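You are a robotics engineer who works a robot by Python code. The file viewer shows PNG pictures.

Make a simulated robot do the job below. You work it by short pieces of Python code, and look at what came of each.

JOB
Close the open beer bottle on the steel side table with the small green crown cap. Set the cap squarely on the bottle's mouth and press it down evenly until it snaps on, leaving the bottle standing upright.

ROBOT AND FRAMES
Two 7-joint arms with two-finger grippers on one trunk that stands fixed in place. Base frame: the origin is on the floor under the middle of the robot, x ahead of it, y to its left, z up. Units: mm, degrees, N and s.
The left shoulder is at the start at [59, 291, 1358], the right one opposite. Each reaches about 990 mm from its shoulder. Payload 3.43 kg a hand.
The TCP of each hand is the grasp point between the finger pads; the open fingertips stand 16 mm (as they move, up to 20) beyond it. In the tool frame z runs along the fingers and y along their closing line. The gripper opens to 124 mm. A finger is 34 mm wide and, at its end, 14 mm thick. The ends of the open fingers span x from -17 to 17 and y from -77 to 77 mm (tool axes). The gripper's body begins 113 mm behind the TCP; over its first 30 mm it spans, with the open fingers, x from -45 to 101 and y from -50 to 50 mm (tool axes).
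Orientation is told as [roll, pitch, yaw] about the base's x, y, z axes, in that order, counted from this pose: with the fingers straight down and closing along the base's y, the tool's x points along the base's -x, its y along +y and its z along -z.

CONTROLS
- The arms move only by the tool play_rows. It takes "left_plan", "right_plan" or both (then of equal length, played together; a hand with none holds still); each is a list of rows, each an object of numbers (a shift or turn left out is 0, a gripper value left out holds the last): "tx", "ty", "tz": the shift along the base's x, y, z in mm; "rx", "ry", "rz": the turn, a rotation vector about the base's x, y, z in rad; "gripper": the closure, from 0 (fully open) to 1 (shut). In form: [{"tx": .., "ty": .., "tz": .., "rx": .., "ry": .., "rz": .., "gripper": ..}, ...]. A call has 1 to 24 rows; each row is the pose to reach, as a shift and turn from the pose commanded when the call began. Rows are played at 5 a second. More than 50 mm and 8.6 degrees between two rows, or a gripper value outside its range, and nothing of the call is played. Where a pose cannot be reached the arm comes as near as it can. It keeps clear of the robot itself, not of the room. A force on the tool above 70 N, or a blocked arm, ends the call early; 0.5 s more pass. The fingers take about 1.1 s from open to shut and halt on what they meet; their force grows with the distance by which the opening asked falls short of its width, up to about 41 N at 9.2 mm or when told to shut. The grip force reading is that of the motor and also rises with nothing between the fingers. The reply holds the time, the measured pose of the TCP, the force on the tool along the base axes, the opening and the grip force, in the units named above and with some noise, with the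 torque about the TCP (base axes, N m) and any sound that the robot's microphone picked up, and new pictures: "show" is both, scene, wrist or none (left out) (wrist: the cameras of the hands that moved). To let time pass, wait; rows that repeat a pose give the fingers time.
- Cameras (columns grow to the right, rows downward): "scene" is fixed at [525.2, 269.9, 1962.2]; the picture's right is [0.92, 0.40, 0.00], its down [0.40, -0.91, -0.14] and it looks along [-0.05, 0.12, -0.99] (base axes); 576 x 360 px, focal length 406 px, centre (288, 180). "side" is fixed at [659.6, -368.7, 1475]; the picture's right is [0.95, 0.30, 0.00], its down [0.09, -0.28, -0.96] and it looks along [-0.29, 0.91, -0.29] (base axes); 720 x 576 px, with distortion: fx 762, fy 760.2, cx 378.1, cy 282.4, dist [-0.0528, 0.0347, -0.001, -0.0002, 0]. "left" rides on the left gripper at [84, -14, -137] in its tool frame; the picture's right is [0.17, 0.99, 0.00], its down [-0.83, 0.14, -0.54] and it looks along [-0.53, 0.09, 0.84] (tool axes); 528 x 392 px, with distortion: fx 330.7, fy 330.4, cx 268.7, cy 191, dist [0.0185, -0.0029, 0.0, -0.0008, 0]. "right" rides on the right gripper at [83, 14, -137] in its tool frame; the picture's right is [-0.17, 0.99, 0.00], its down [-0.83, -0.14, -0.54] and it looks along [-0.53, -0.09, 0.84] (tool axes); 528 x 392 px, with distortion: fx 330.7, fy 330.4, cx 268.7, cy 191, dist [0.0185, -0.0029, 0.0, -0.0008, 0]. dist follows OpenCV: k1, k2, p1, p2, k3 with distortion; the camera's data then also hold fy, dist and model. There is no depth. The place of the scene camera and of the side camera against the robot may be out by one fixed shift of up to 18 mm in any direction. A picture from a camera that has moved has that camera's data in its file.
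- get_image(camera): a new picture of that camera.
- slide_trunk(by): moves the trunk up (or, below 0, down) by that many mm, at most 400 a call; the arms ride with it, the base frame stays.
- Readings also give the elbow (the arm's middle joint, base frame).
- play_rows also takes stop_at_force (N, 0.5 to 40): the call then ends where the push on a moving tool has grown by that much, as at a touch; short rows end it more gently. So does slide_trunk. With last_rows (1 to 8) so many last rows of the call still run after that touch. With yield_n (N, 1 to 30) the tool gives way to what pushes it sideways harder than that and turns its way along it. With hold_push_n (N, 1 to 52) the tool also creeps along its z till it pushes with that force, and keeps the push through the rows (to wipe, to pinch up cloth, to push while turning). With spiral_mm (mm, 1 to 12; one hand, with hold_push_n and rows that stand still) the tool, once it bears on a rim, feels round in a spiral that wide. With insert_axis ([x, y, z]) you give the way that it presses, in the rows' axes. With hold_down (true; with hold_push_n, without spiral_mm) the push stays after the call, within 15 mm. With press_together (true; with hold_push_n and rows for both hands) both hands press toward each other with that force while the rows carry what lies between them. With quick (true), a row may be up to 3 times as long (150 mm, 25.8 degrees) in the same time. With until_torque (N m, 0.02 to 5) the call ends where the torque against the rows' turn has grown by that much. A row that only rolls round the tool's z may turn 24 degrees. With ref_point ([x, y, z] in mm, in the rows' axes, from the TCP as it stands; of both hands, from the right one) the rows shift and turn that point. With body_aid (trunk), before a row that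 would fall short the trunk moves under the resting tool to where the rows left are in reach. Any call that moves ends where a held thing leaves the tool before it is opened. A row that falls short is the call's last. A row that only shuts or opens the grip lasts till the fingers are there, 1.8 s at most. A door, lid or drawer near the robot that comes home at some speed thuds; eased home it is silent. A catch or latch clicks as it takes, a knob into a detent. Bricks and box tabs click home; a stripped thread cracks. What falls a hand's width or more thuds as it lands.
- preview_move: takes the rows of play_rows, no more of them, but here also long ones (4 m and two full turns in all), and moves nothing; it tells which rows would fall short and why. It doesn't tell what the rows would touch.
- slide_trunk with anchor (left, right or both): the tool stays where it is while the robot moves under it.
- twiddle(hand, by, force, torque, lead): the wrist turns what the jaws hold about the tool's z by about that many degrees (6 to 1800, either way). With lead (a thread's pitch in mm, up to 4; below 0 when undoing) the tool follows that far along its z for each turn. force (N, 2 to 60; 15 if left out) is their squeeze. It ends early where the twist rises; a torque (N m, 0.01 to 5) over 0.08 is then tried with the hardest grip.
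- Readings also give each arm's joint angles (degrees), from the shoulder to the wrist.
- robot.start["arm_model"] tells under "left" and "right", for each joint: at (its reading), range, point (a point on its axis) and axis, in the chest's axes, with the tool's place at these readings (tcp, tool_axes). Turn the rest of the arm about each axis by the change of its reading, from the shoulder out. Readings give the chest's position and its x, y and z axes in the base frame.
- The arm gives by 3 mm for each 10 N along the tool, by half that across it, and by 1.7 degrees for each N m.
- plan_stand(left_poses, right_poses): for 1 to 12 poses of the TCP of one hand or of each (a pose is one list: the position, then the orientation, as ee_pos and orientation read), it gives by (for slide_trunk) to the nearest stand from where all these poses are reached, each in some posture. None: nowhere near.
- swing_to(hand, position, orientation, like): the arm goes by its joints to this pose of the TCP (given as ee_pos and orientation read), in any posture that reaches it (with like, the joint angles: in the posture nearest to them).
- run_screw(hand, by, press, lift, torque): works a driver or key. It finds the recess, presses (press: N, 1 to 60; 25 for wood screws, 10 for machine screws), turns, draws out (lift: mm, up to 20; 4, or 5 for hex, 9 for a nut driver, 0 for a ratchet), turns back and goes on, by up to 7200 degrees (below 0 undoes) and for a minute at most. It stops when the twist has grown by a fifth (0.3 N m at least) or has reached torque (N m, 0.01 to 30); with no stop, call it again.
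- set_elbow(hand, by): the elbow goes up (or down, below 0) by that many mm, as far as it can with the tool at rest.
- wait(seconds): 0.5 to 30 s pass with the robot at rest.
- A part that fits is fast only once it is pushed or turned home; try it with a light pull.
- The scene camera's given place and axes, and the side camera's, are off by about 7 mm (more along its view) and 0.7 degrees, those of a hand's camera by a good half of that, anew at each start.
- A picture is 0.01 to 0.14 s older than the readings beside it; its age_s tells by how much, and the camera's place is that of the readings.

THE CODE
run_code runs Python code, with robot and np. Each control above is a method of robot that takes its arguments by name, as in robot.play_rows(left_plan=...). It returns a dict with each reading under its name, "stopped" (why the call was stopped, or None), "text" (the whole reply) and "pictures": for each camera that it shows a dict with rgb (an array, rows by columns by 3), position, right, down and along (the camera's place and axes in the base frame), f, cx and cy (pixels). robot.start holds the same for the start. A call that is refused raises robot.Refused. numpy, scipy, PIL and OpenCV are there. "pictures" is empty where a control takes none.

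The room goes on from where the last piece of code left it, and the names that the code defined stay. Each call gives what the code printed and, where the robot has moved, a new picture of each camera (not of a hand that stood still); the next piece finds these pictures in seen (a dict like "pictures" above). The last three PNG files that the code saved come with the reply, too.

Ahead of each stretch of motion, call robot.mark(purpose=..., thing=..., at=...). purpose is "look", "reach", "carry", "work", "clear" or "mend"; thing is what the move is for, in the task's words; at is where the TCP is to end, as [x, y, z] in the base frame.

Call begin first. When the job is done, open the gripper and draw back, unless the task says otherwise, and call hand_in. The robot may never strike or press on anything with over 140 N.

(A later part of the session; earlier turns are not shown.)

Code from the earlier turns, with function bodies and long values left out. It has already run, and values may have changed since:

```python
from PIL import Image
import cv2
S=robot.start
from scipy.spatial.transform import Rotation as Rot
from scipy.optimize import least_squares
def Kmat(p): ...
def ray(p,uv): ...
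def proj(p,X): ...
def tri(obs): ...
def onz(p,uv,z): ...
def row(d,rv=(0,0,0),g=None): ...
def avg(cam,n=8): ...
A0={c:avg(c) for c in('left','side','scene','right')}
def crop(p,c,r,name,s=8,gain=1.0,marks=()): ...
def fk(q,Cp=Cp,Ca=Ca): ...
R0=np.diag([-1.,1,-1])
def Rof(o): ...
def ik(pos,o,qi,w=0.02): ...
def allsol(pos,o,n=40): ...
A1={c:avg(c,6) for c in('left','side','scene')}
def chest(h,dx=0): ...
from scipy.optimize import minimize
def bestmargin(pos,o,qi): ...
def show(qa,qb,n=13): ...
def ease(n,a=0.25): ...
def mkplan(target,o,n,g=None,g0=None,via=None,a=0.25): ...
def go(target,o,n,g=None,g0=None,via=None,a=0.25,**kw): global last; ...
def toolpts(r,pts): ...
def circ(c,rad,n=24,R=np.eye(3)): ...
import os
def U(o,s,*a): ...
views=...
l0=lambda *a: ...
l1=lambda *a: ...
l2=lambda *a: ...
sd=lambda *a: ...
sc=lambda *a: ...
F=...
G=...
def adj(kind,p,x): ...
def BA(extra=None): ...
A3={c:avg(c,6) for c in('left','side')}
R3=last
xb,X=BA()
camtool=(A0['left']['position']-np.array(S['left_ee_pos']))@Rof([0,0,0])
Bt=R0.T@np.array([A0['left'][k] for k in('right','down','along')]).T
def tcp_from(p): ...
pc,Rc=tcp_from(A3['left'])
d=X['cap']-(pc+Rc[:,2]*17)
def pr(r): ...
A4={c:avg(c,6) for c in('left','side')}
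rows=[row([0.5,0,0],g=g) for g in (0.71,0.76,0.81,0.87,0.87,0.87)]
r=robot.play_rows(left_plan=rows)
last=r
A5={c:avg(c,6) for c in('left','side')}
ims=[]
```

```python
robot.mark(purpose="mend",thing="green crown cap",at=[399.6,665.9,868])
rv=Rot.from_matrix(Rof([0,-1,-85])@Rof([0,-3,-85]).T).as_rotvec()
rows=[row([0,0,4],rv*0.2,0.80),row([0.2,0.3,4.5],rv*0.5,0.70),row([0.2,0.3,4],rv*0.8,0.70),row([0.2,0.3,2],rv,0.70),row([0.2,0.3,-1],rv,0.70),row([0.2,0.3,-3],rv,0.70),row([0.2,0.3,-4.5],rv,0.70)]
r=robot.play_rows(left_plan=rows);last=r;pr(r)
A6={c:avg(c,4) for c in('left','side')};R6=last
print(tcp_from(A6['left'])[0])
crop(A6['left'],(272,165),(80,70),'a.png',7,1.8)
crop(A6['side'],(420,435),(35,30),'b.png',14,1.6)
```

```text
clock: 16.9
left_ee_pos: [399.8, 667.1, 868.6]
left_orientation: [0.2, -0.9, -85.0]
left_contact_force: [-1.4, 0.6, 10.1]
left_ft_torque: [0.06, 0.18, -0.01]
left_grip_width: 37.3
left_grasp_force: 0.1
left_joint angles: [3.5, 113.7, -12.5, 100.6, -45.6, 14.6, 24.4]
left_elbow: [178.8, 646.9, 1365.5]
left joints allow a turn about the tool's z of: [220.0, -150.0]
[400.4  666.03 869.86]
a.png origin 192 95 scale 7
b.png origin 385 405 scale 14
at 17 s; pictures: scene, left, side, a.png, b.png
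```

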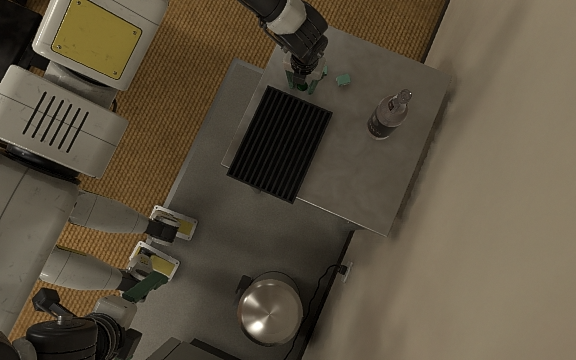

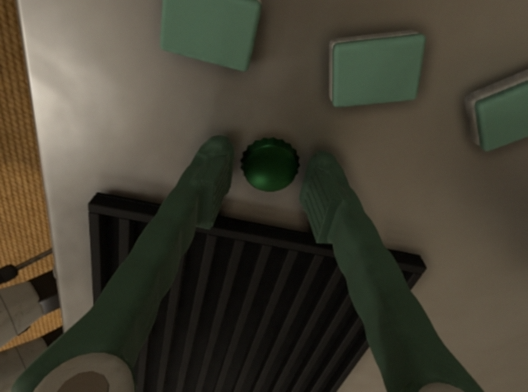

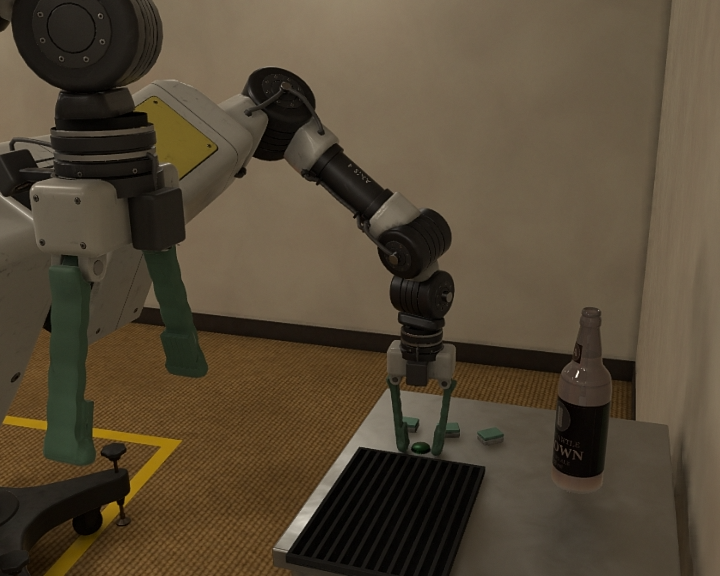

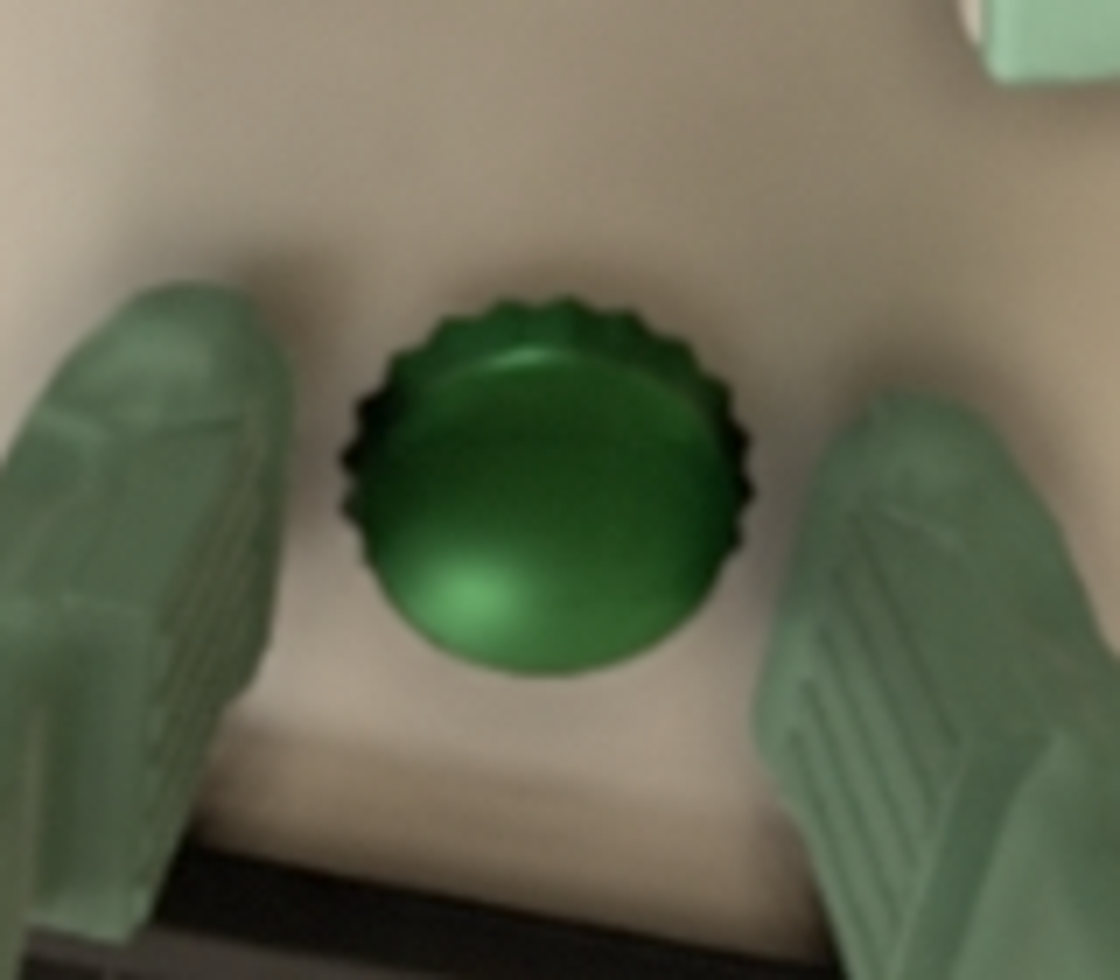

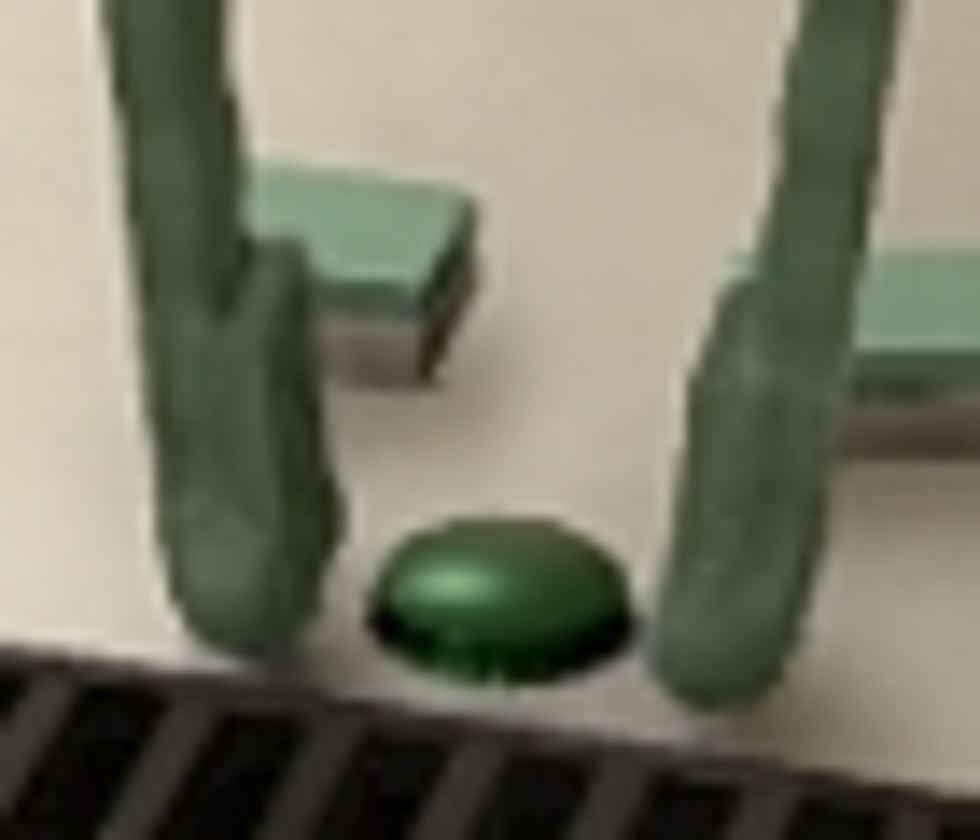

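```python
robot.mark(purpose="reach",thing="green crown cap",at=[399.6,665.9,868])
gw=lambda w:1-w/124.
r=robot.play_rows(left_plan=[row([0,0,0],g=gw(32)),row([0,0,0],g=gw(27)),row([0,0,0],g=gw(27))]);last=r;pr(r)
A7={c:avg(c,3) for c in('left','side')};R7=last
print(tcp_from(A7['left'])[0])
crop(A7['left'],(272,165),(80,70),'a.png',7,1.8)
crop(A7['side'],(420,435),(35,30),'b.png',14,1.6)
print(robot.get_image(camera='left')['text'])
```

```text
clock: 18.2
left_ee_pos: [400.0, 667.0, 869.0]
left_orientation: [0.3, -0.8, -85.1]
left_contact_force: [-0.1, 0.0, 8.5]
left_mean force: [-1.25, 0.14, 9.69]
left_ft_torque: [0.03, -0.09, 0.01]
left_grip_width: 27.4
left_grasp_force: 0.1
left_joint angles: [3.8, 113.6, -12.7, 100.8, -45.6, 14.3, 24.5]
left_elbow: [180.4, 644.5, 1368.7]
left joints allow a turn about the tool's z of: [220.0, -150.0]
[401.19 666.   870.11]
a.png origin 192 95 scale 7
b.png origin 385 405 scale 14
taken
at 18 s; pictures: scene, left, side, a.png, b.png
```

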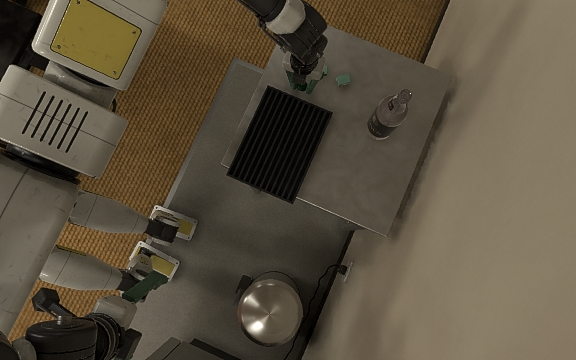

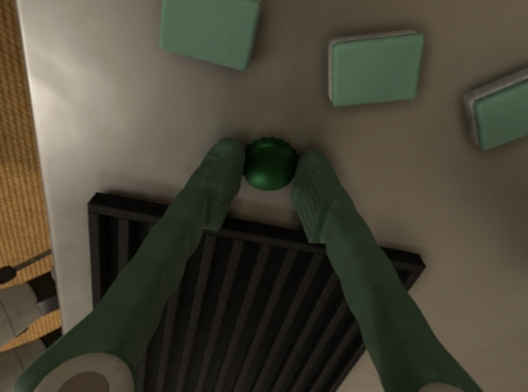

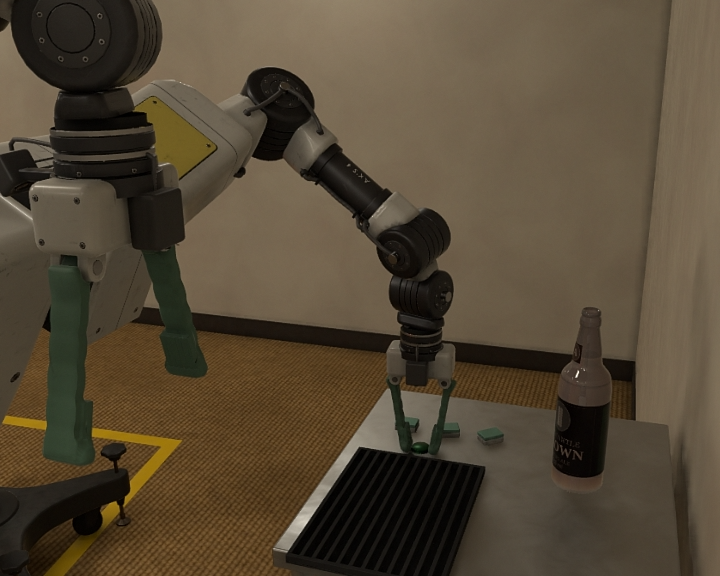

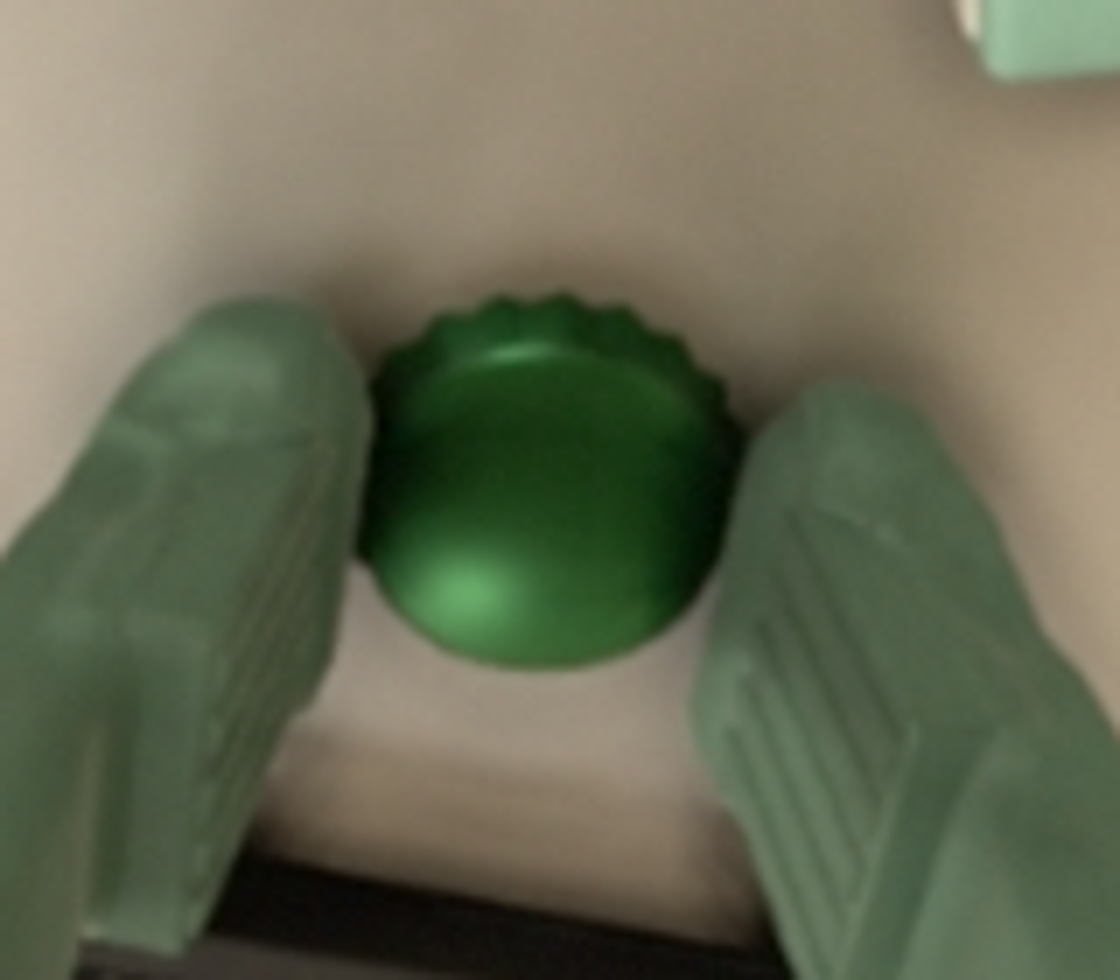

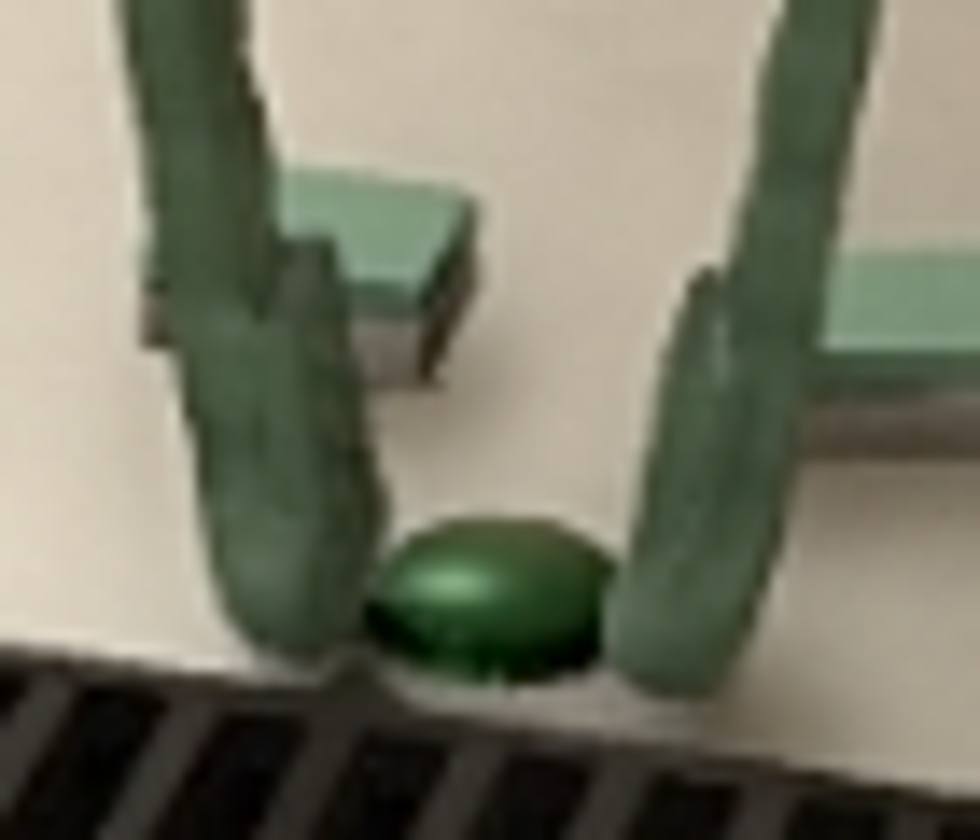

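```python
r=robot.play_rows(left_plan=[row([0,0,0],g=gw(23.9)),row([0,0,0],g=gw(23.9))]);last=r;pr(r)
A8={c:avg(c,3) for c in('left','side')};R8=last
print(tcp_from(A8['left'])[0])
crop(A8['left'],(272,165),(80,70),'a.png',7,1.8)
crop(A8['side'],(420,435),(35,30),'b.png',14,1.6)
```

```text
clock: 23.6
left_ee_pos: [401.0, 665.9, 873.0]
left_orientation: [0.2, -0.7, -85.1]
left_contact_force: [-2.6, 0.7, 15.1]
left_mean force: [-1.59, 1.21, 14.96]
left_ft_torque: [0.11, 0.09, 0.01]
left_grip_width: 23.9
left_grasp_force: 0.4
left_joint angles: [4.0, 113.9, -12.7, 100.8, -45.8, 14.6, 24.5]
left_elbow: [179.9, 645.2, 1373.4]
left joints allow a turn about the tool's z of: [220.0, -150.0]
[399.81 664.97 872.73]
a.png origin 192 95 scale 7
b.png origin 385 405 scale 14
at 24 s; pictures: scene, left, side, a.png, b.png
```

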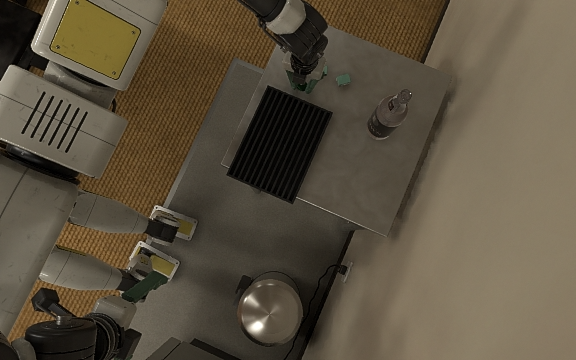

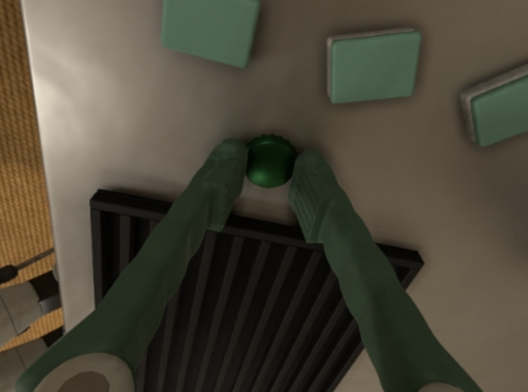

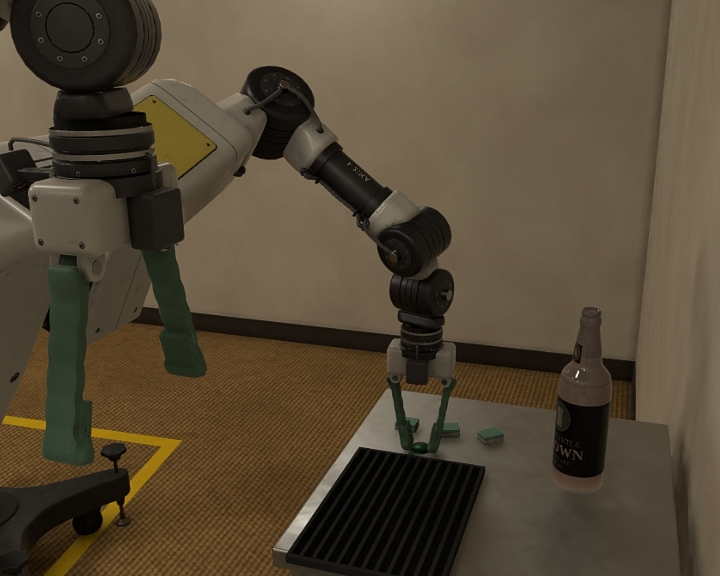

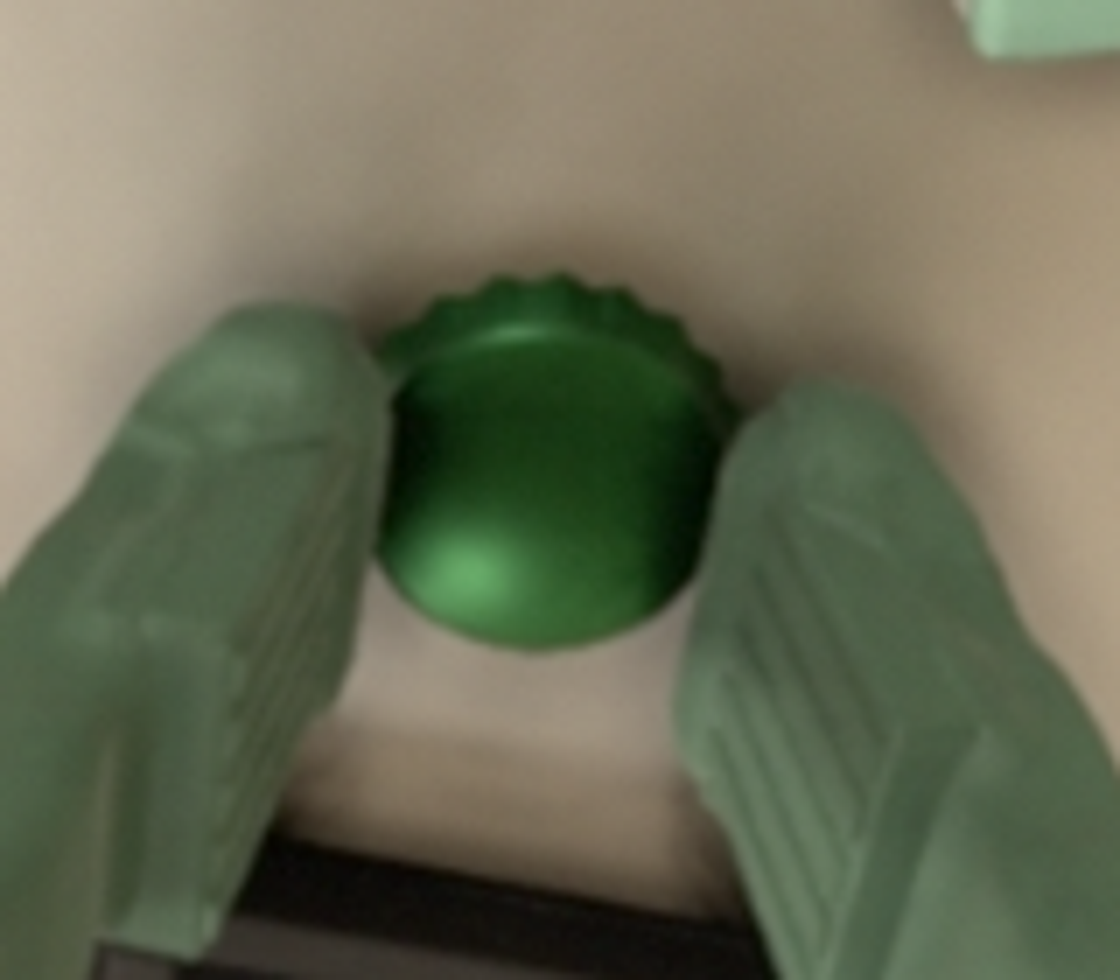

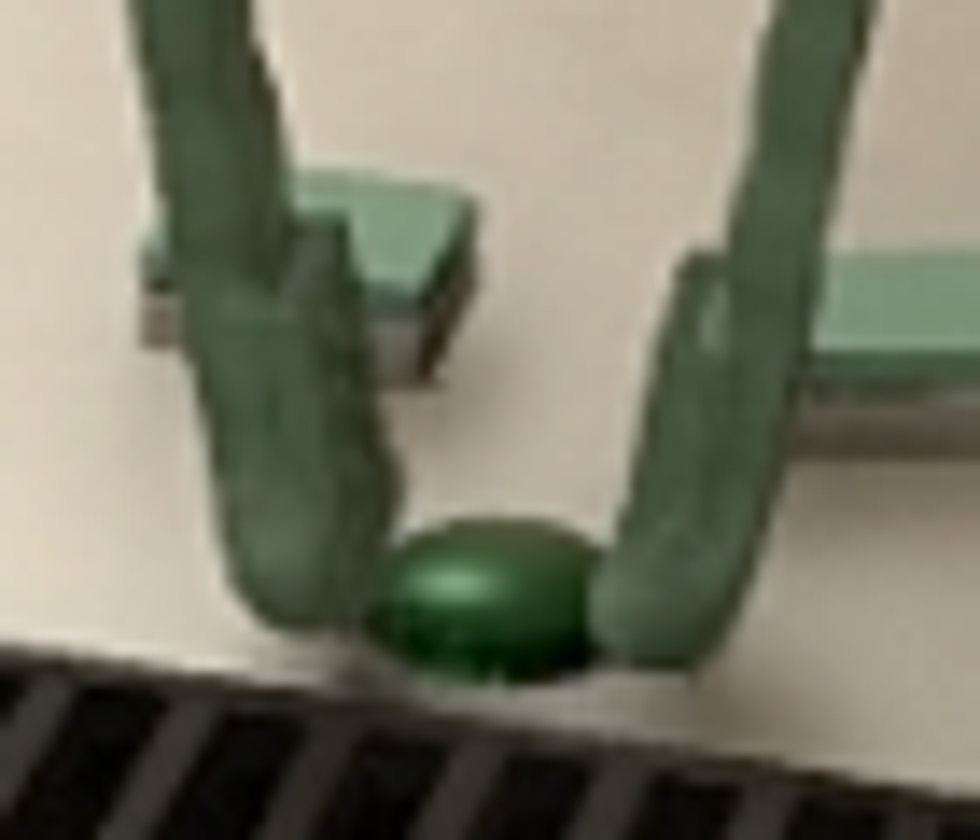

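```python
def gray(p): return p['rgbf'].mean(2).astype(np.float32)
def track(pa,pb,c,rad=9,init=(0,0)):
    a=gray(pa);b=gray(pb)
    ys,xs=np.mgrid[-rad:rad+1,-rad:rad+1].astype(np.float32)
    from scipy.ndimage import map_coordinates as mc
    ta=mc(a,[ys+c[1]-.5,xs+c[0]-.5],order=1)
    def f(d):
        tb=mc(b,[ys+c[1]+d[1]-.5,xs+c[0]+d[0]-.5],order=1);return ((tb-tb.mean())/tb.std()-(ta-ta.mean())/ta.std()).ravel()
    best=min(((np.sum(f((dx,dy))**2),dx,dy) for dx in range(init[0]-7,init[0]+8) for dy in range(init[1]-7,init[1]+8)))
    return least_squares(f,np.array(best[1:],float)+0.01,diff_step=None,x_scale=1,jac='3-point',method='trf').x if False else minimize(lambda d:np.sum(f(d)**2),np.array(best[1:],float),method='Nelder-Mead',options=dict(initial_simplex=np.array(best[1:])+np.array([[0,0],[.5,0],[0,.5]]))).x
feat=[((90,203),862.5),((426,267),862.5),((247,69),864.5),((333,106),864.5),((416,101),864.5),((424,34),864.5),((483,150),864.5),((162,47),864.5)]
c6=adj('w',A6['left'],xb)
XW=np.array([onz(c6,uv,z) for uv,z in feat])
for nm,A in (('A4',A4),('A5',A5),('A7',A7),('A8',A8)):
    uv=np.array([np.array(u_)+track(A6['left'],A['left'],u_) for u_,z in feat])
    ca=adj('w',A['left'],xb)
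    def f(d):
        q=dict(ca);q['position']=ca['position']+d;return (proj(q,XW)-uv).ravel()
    s=least_squares(f,np.zeros(3),loss='soft_l1',f_scale=0.3)
    print(nm,tcp_from(A['left'])[0]+s.x,'vs A6',tcp_from(A6['left'])[0],np.abs(s.fun).max().round(2),'side body shift',track(A6['side'],A['side'],(420,362),14))
ims=[]
for A in (A0,A6,A7,A8):
    crop(A['side'],(420,445),(22,14),'t.png',16,2.0);ims.append(np.array(Image.open('t.png')))
os.remove('t.png')
Image.fromarray(np.vstack([np.hstack(ims[:2]),np.hstack(ims[2:])])).save('c.png')
r=robot.wait(seconds=0.5);pr(r)
```

```text
A4 [399.19 665.74 870.41] vs A6 [400.4  666.03 869.86] 0.54 side body shift [-0.02 -2.32]
A5 [401.3  664.83 874.64] vs A6 [400.4  666.03 869.86] 0.66 side body shift [ 0.95 -4.28]
A7 [400.67 665.89 870.25] vs A6 [400.4  666.03 869.86] 0.7 side body shift [-0.25 -0.08]
A8 [400.86 665.6  873.04] vs A6 [400.4  666.03 869.86] 0.48 side body shift [-0.07 -1.8 ]
t.png origin 398 431 scale 16
t.png origin 398 431 scale 16
t.png origin 398 431 scale 16
t.png origin 398 431 scale 16
clock: 24.1
left_ee_pos: [401.0, 665.9, 873.0]
left_orientation: [0.2, -0.7, -85.1]
left_contact_force: [-2.0, 0.9, 15.4]
left_mean force: [-1.49, 1.12, 15.15]
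left_ft_torque: [0.06, 0.06, 0.01]
left_grip_width: 23.9
left_grasp_force: 0.9
left_joint angles: [4.0, 113.9, -12.7, 100.8, -45.8, 14.6, 24.5]
left_elbow: [179.9, 645.2, 1373.4]
at 24 s; pictures: scene, side, c.png
```

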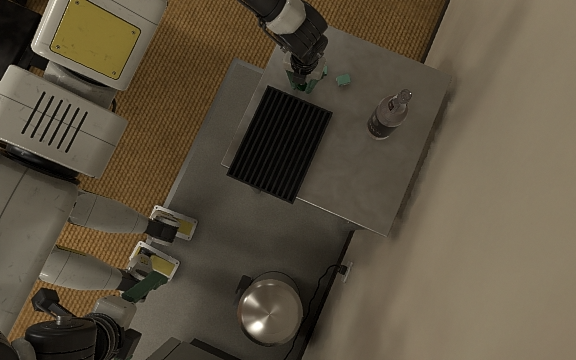

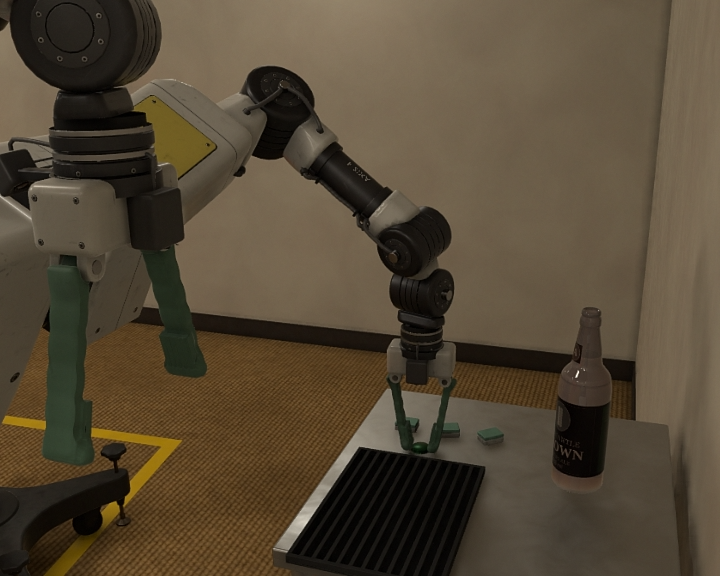

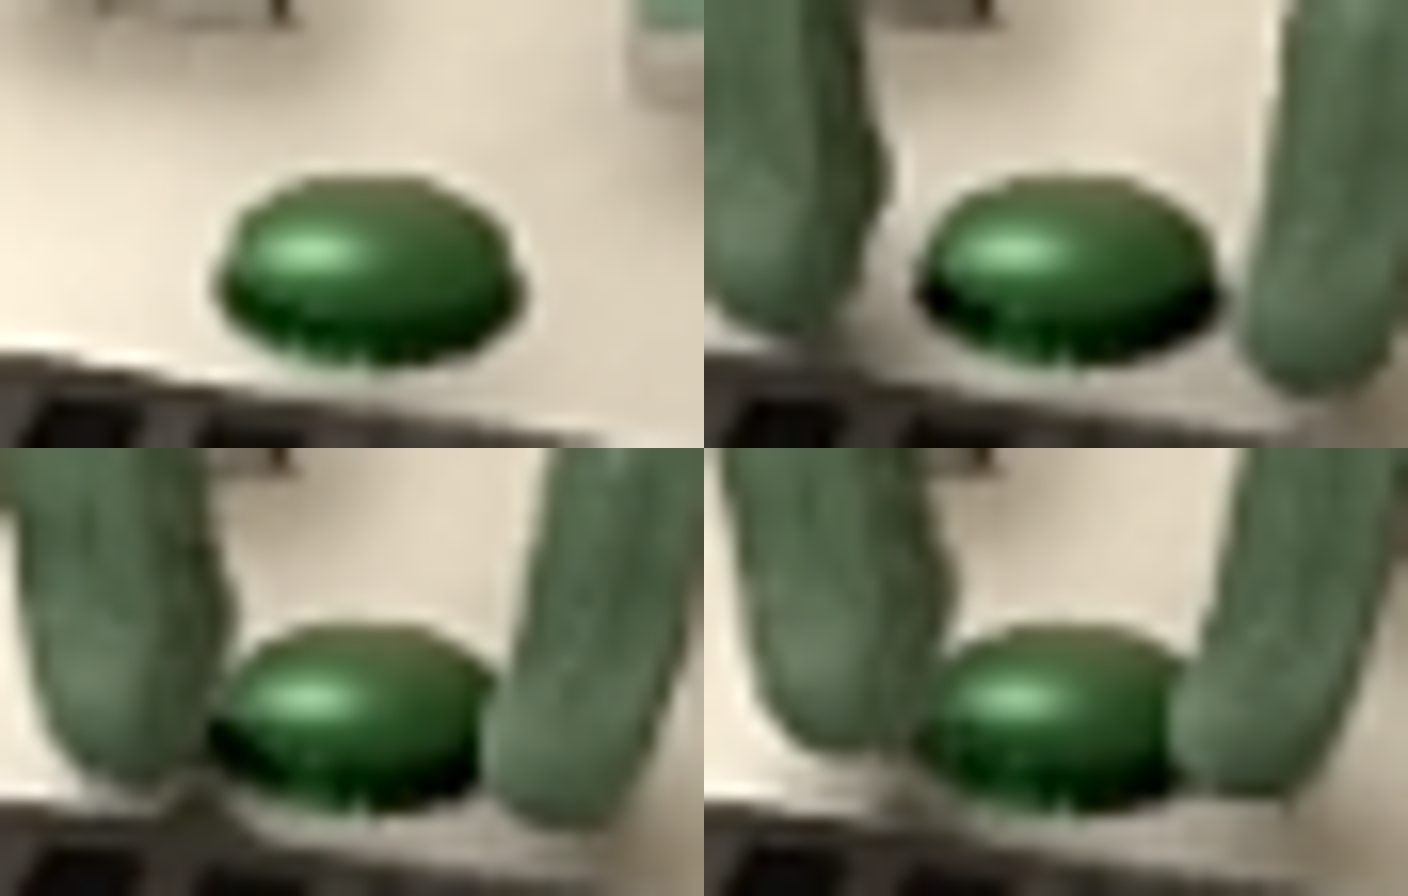

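```python
robot.mark(purpose="mend",thing="green crown cap",at=[399.6,665.9,869])
def brief(r): print({k.replace('left_',''):r[k] for k in('clock','left_ee_pos','left_orientation','left_contact_force','left_mean force','left_ft_torque','left_grip_width','left_grasp_force','stopped') if k in r})
r=robot.play_rows(left_plan=[row([0,0,1],g=gw(33)),row([0,0,1],g=gw(33))]);brief(r)
Aa=avg('left',3)
r=robot.play_rows(left_plan=[row([0,0,0],g=gw(29.0))]);brief(r);last=r
A9={c:avg(c,3) for c in('left','side')}
def handz(pl):
    uv=np.array([np.array(u_)+track(A6['left'],pl,u_) for u_,z in feat])
    ca=adj('w',pl,xb)
    def f(d):
        q=dict(ca);q['position']=ca['position']+d;return (proj(q,XW)-uv).ravel()
    return tcp_from(pl)[0]+least_squares(f,np.zeros(3),loss='soft_l1',f_scale=0.3).x
print(handz(Aa),handz(A9['left']))
crop(A9['left'],(272,165),(80,70),'a.png',7,1.8)
```

```text
{'clock': 24.9, 'ee_pos': [398.2, 665.1, 869.0], 'orientation': [-0.1, -0.7, -85.1], 'contact_force': [-0.5, -2.3, 7.6], 'ft_torque': [0.04, -0.04, 0.02], 'grip_width': 32.9, 'grasp_force': 0.1, 'stopped': None}
{'clock': 25.6, 'ee_pos': [399.4, 666.2, 869.1], 'orientation': [0.0, -0.8, -85.1], 'contact_force': [-1.5, -1.3, 7.8], 'mean force': [-1.5, -2.0, 7.98], 'ft_torque': [0.04, 0.03, 0.01], 'grip_width': 28.7, 'grasp_force': 0.1, 'stopped': None}
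[399.78 664.7  869.52] [400.39 665.04 869.5 ]
a.png origin 192 95 scale 7
at 26 s; pictures: scene, left, side, a.png
```

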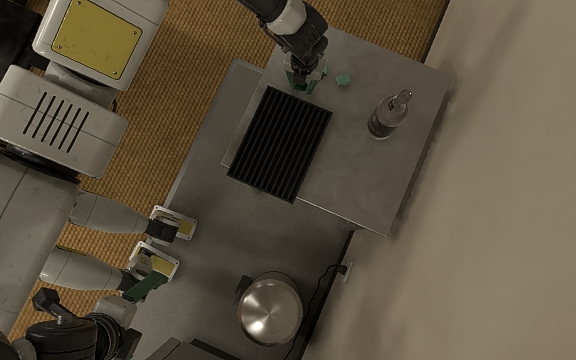

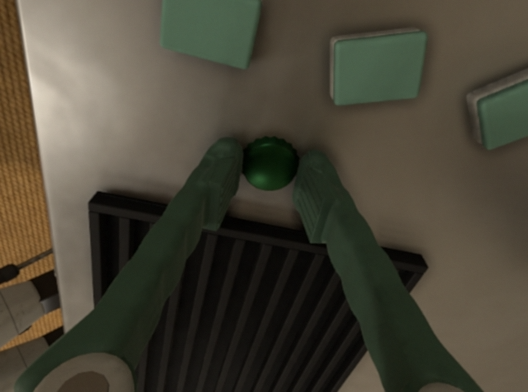

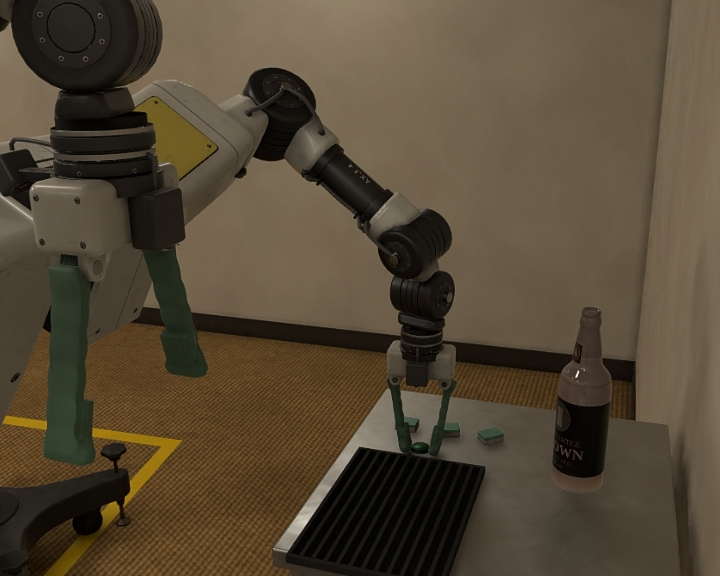

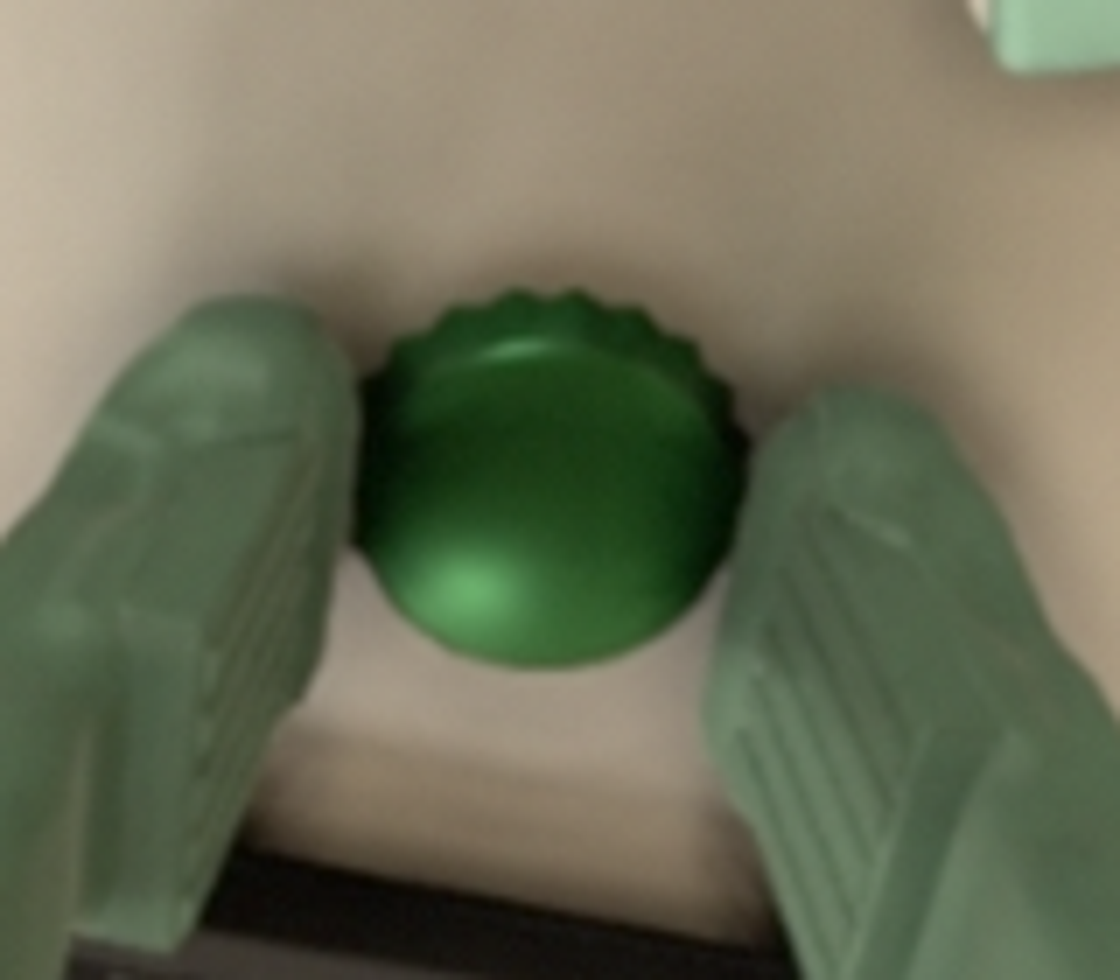

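```python
r=robot.play_rows(left_plan=[row([0,0,-0.6],g=gw(25.9))],show='wrist');brief(r);last=r
Ab=r['pictures']['left'];Ab['rgbf']=Ab['rgb'].astype(float)
if r['left_grasp_force']>1.5:
    robot.mark(purpose="carry",thing="green crown cap",at=[399.6,665.9,879])
    r=robot.play_rows(left_plan=[row([0,0,z]) for z in (4,9,12)]);brief(r);last=r
A10={c:avg(c,3) for c in('left','side')}
print(handz(Ab))
crop(A10['left'],(272,165),(80,70),'a.png',7,1.8)
crop(A10['side'],(420,435),(35,30),'b.png',14,1.6)
```

```text
{'clock': 26.4, 'ee_pos': [399.8, 664.9, 872.3], 'orientation': [-0.1, -0.8, -85.2], 'contact_force': [-0.3, -1.4, 12.2], 'ft_torque': [0.06, 0.18, 0.0], 'grip_width': 26.3, 'grasp_force': 2.4, 'stopped': None}
{'clock': 27.3, 'ee_pos': [398.5, 666.2, 877.2], 'orientation': [0.1, -0.9, -85.2], 'contact_force': [0.3, 0.2, -0.6], 'ft_torque': [0.01, 0.02, 0.0], 'grip_width': 25.8, 'grasp_force': 0.1, 'stopped': 'stopped in row 3 (left hand): the held thing left the tool; the commanded pose is now the measured one'}
[400.74 665.19 871.21]
a.png origin 192 95 scale 7
b.png origin 385 405 scale 14
at 27 s; pictures: scene, left, side, a.png, b.png
```

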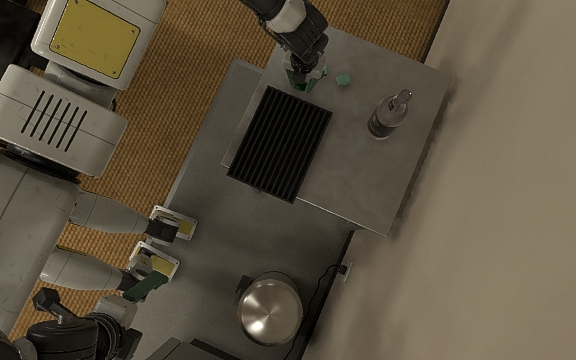

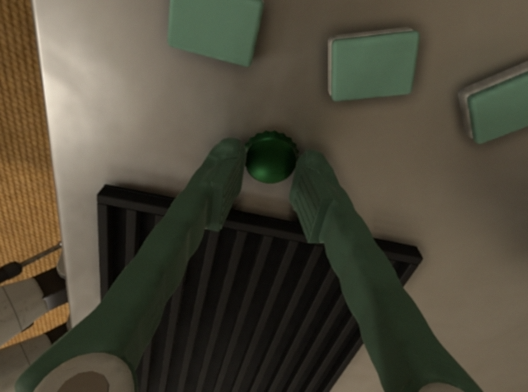

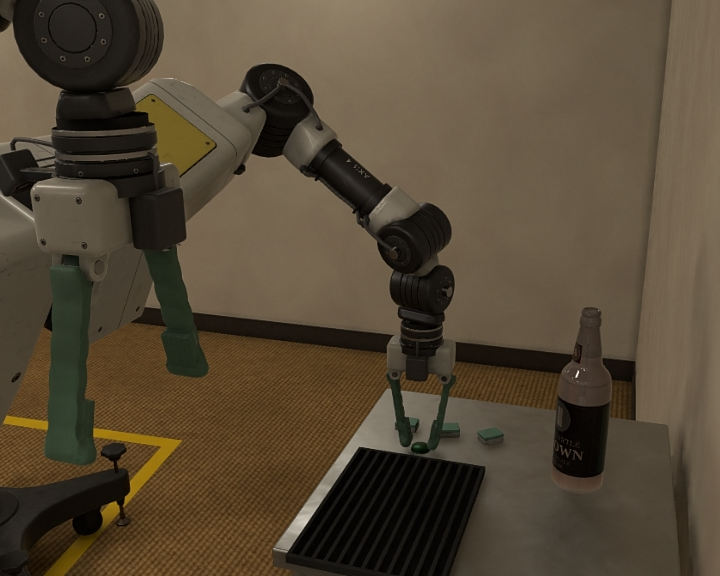

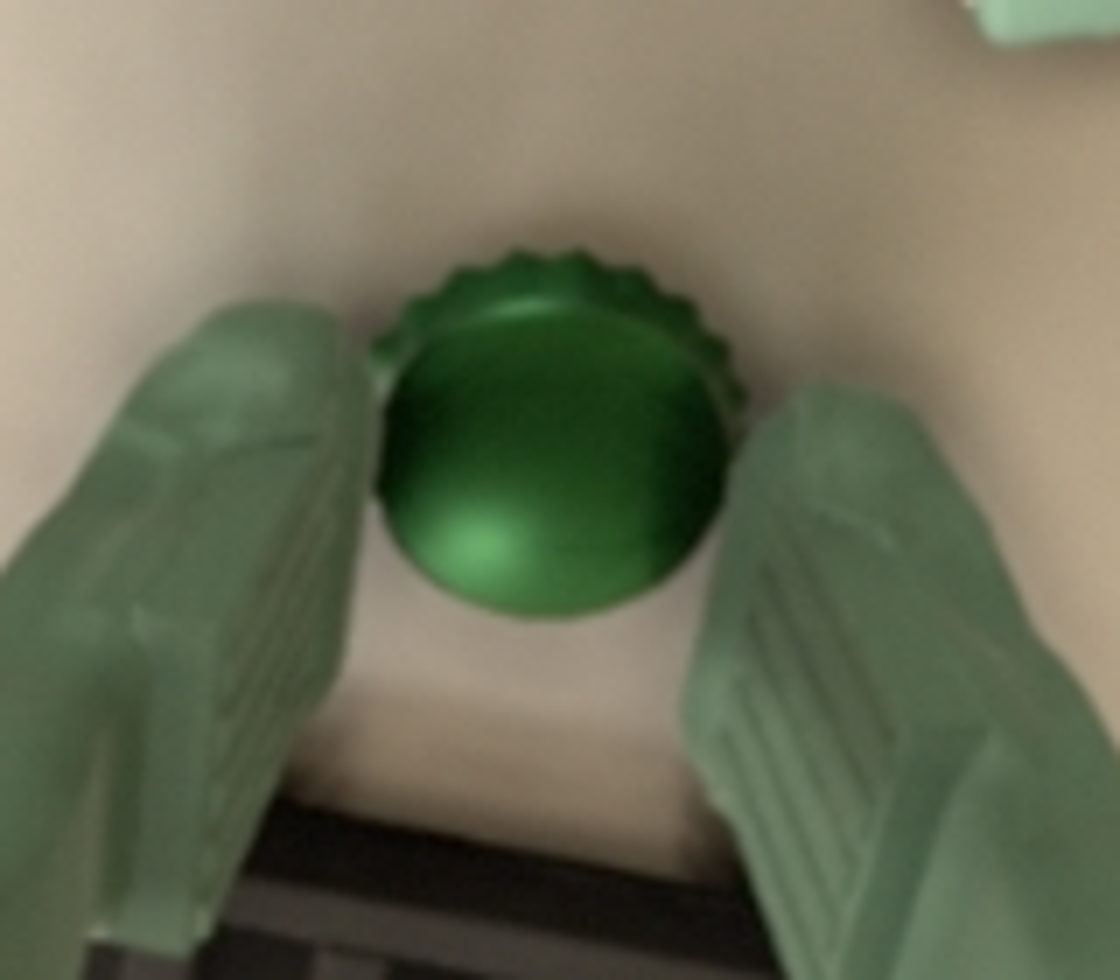

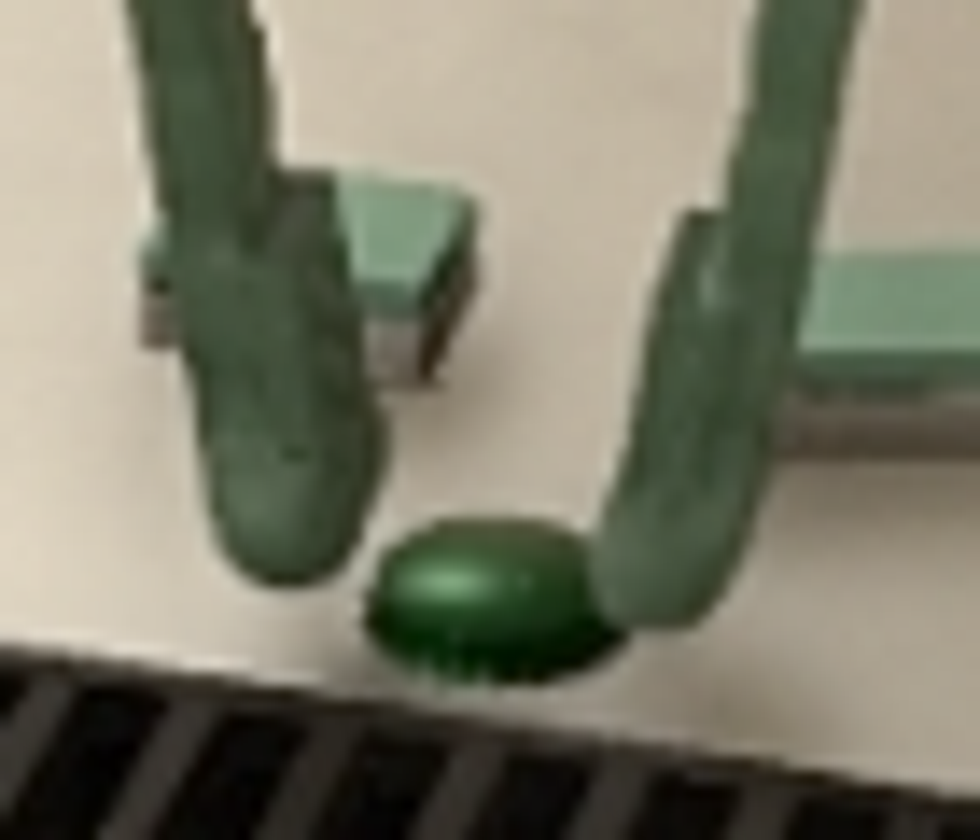

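```python
from scipy.ndimage import map_coordinates as mc, gaussian_filter as gf
ref=A6['left'];g6=gf(gray(ref),0.8)
mask=np.zeros(g6.shape,np.uint8);Z=np.zeros(g6.shape)
def poly(pts,z):
    m=np.zeros(g6.shape,np.uint8);cv2.fillPoly(m,[np.array(pts,np.int32)],1);Z[m>0]=z;mask[m>0]=1
poly([(155,5),(268,5),(252,75),(155,52)],864.5)
poly([(335,30),(430,25),(422,108),(326,112)],864.5)
poly([(475,95),(520,80),(520,140),(480,156)],864.5)
poly([(84,205),(140,213),(88,290)],862.5)
poly([(385,262),(432,268),(400,310)],862.5)
poly([(215,250),(320,262),(345,380),(160,380)],862.5)
poly([(10,8),(30,8),(65,290),(48,300)],849.5)
gy,gx=np.gradient(g6);sel=(mask>0)&(np.hypot(gx,gy)>1.5)
vv,uu=np.nonzero(sel);print(len(uu))
xn=cv2.undistortPoints(np.c_[uu+.5,vv+.5][:,None,:].astype(float),Kmat(c6),c6['dist'])[:,0]
dirs=xn[:,:1]*c6['right']+xn[:,1:]*c6['down']+c6['along']
PW=c6['position']+dirs*((Z[vv,uu]-c6['position'][2])/dirs[:,2])[:,None];I0=g6[vv,uu]
tcp6,Rt6=tcp_from(ref);tip6=tcp6+Rt6[:,2]*18
def dense(pl,d0=(0,0,0)):
    g=gf(gray(pl),0.8)
    def f(x):
        R=Rot.from_rotvec(x[3:6]/200).as_matrix()
        uv=proj(c6,(PW-tip6-x[:3])@R+tip6)
        return mc(g,[uv[:,1]-.5,uv[:,0]-.5],order=1,mode='nearest')*(1+x[6]/50)-I0
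    s=least_squares(f,np.r_[d0,np.zeros(4)]+1e-3,loss='soft_l1',f_scale=2,jac=lambda x:np.array([(f(x+e)-f(x-e))/0.1 for e in np.eye(7)*0.05]).T)
    return s.x[:3],np.degrees(s.x[3:6]/200),np.sqrt(np.mean(s.fun**2)).round(2)
for nm,pl in (('A4 41.9',A4['left']),('Aa 32.9',Aa),('A9 28.7',A9['left']),('A7 27.4',A7['left']),('Ab 26.3',Ab),('A8 23.9',A8['left']),('A5 16',A5['left']),('A10',A10['left'])):
    print(nm,dense(pl,handz(pl)-tcp6))
ims=[]
for pl in (Aa,A9['left'],A7['left'],Ab):
    crop(pl,(270,165),(45,36),'t.png',8,2.6);ims.append(np.array(Image.open('t.png')))
os.remove('t.png')
Image.fromarray(np.vstack([np.hstack(ims[:2]),np.hstack(ims[2:])])).save('c.png')
```

```text
17161
A4 41.9 (array([-1.12, -1.09,  0.57]), array([-2.16, -0.13,  0.04]), np.float64(5.38))
Aa 32.9 (array([-0.67, -1.24, -0.26]), array([ 0.11,  0.22, -0.12]), np.float64(2.8))
A9 28.7 (array([-0.09, -0.95, -0.4 ]), array([-0.08,  0.16, -0.11]), np.float64(2.65))
A7 27.4 (array([ 0.29, -0.04,  0.39]), array([ 0.18, -0.34,  0.  ]), np.float64(3.0))
Ab 26.3 (array([ 0.26, -0.69,  1.46]), array([ 0.16,  0.23, -0.14]), np.float64(3.5))
A8 23.9 (array([ 0.45, -0.27,  3.16]), array([ 0.25, -0.14, -0.05]), np.float64(4.68))
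A5 16 (array([ 0.94, -1.76,  4.8 ]), array([-1.7 , -0.22,  0.04]), np.float64(3.79))
A10 (array([-0.8 , -0.09,  8.27]), array([ 0.03,  0.16, -0.06]), np.float64(5.41))
t.png origin 225 129 scale 8
t.png origin 225 129 scale 8
t.png origin 225 129 scale 8
t.png origin 225 129 scale 8
at 27 s; pictures: c.png
```

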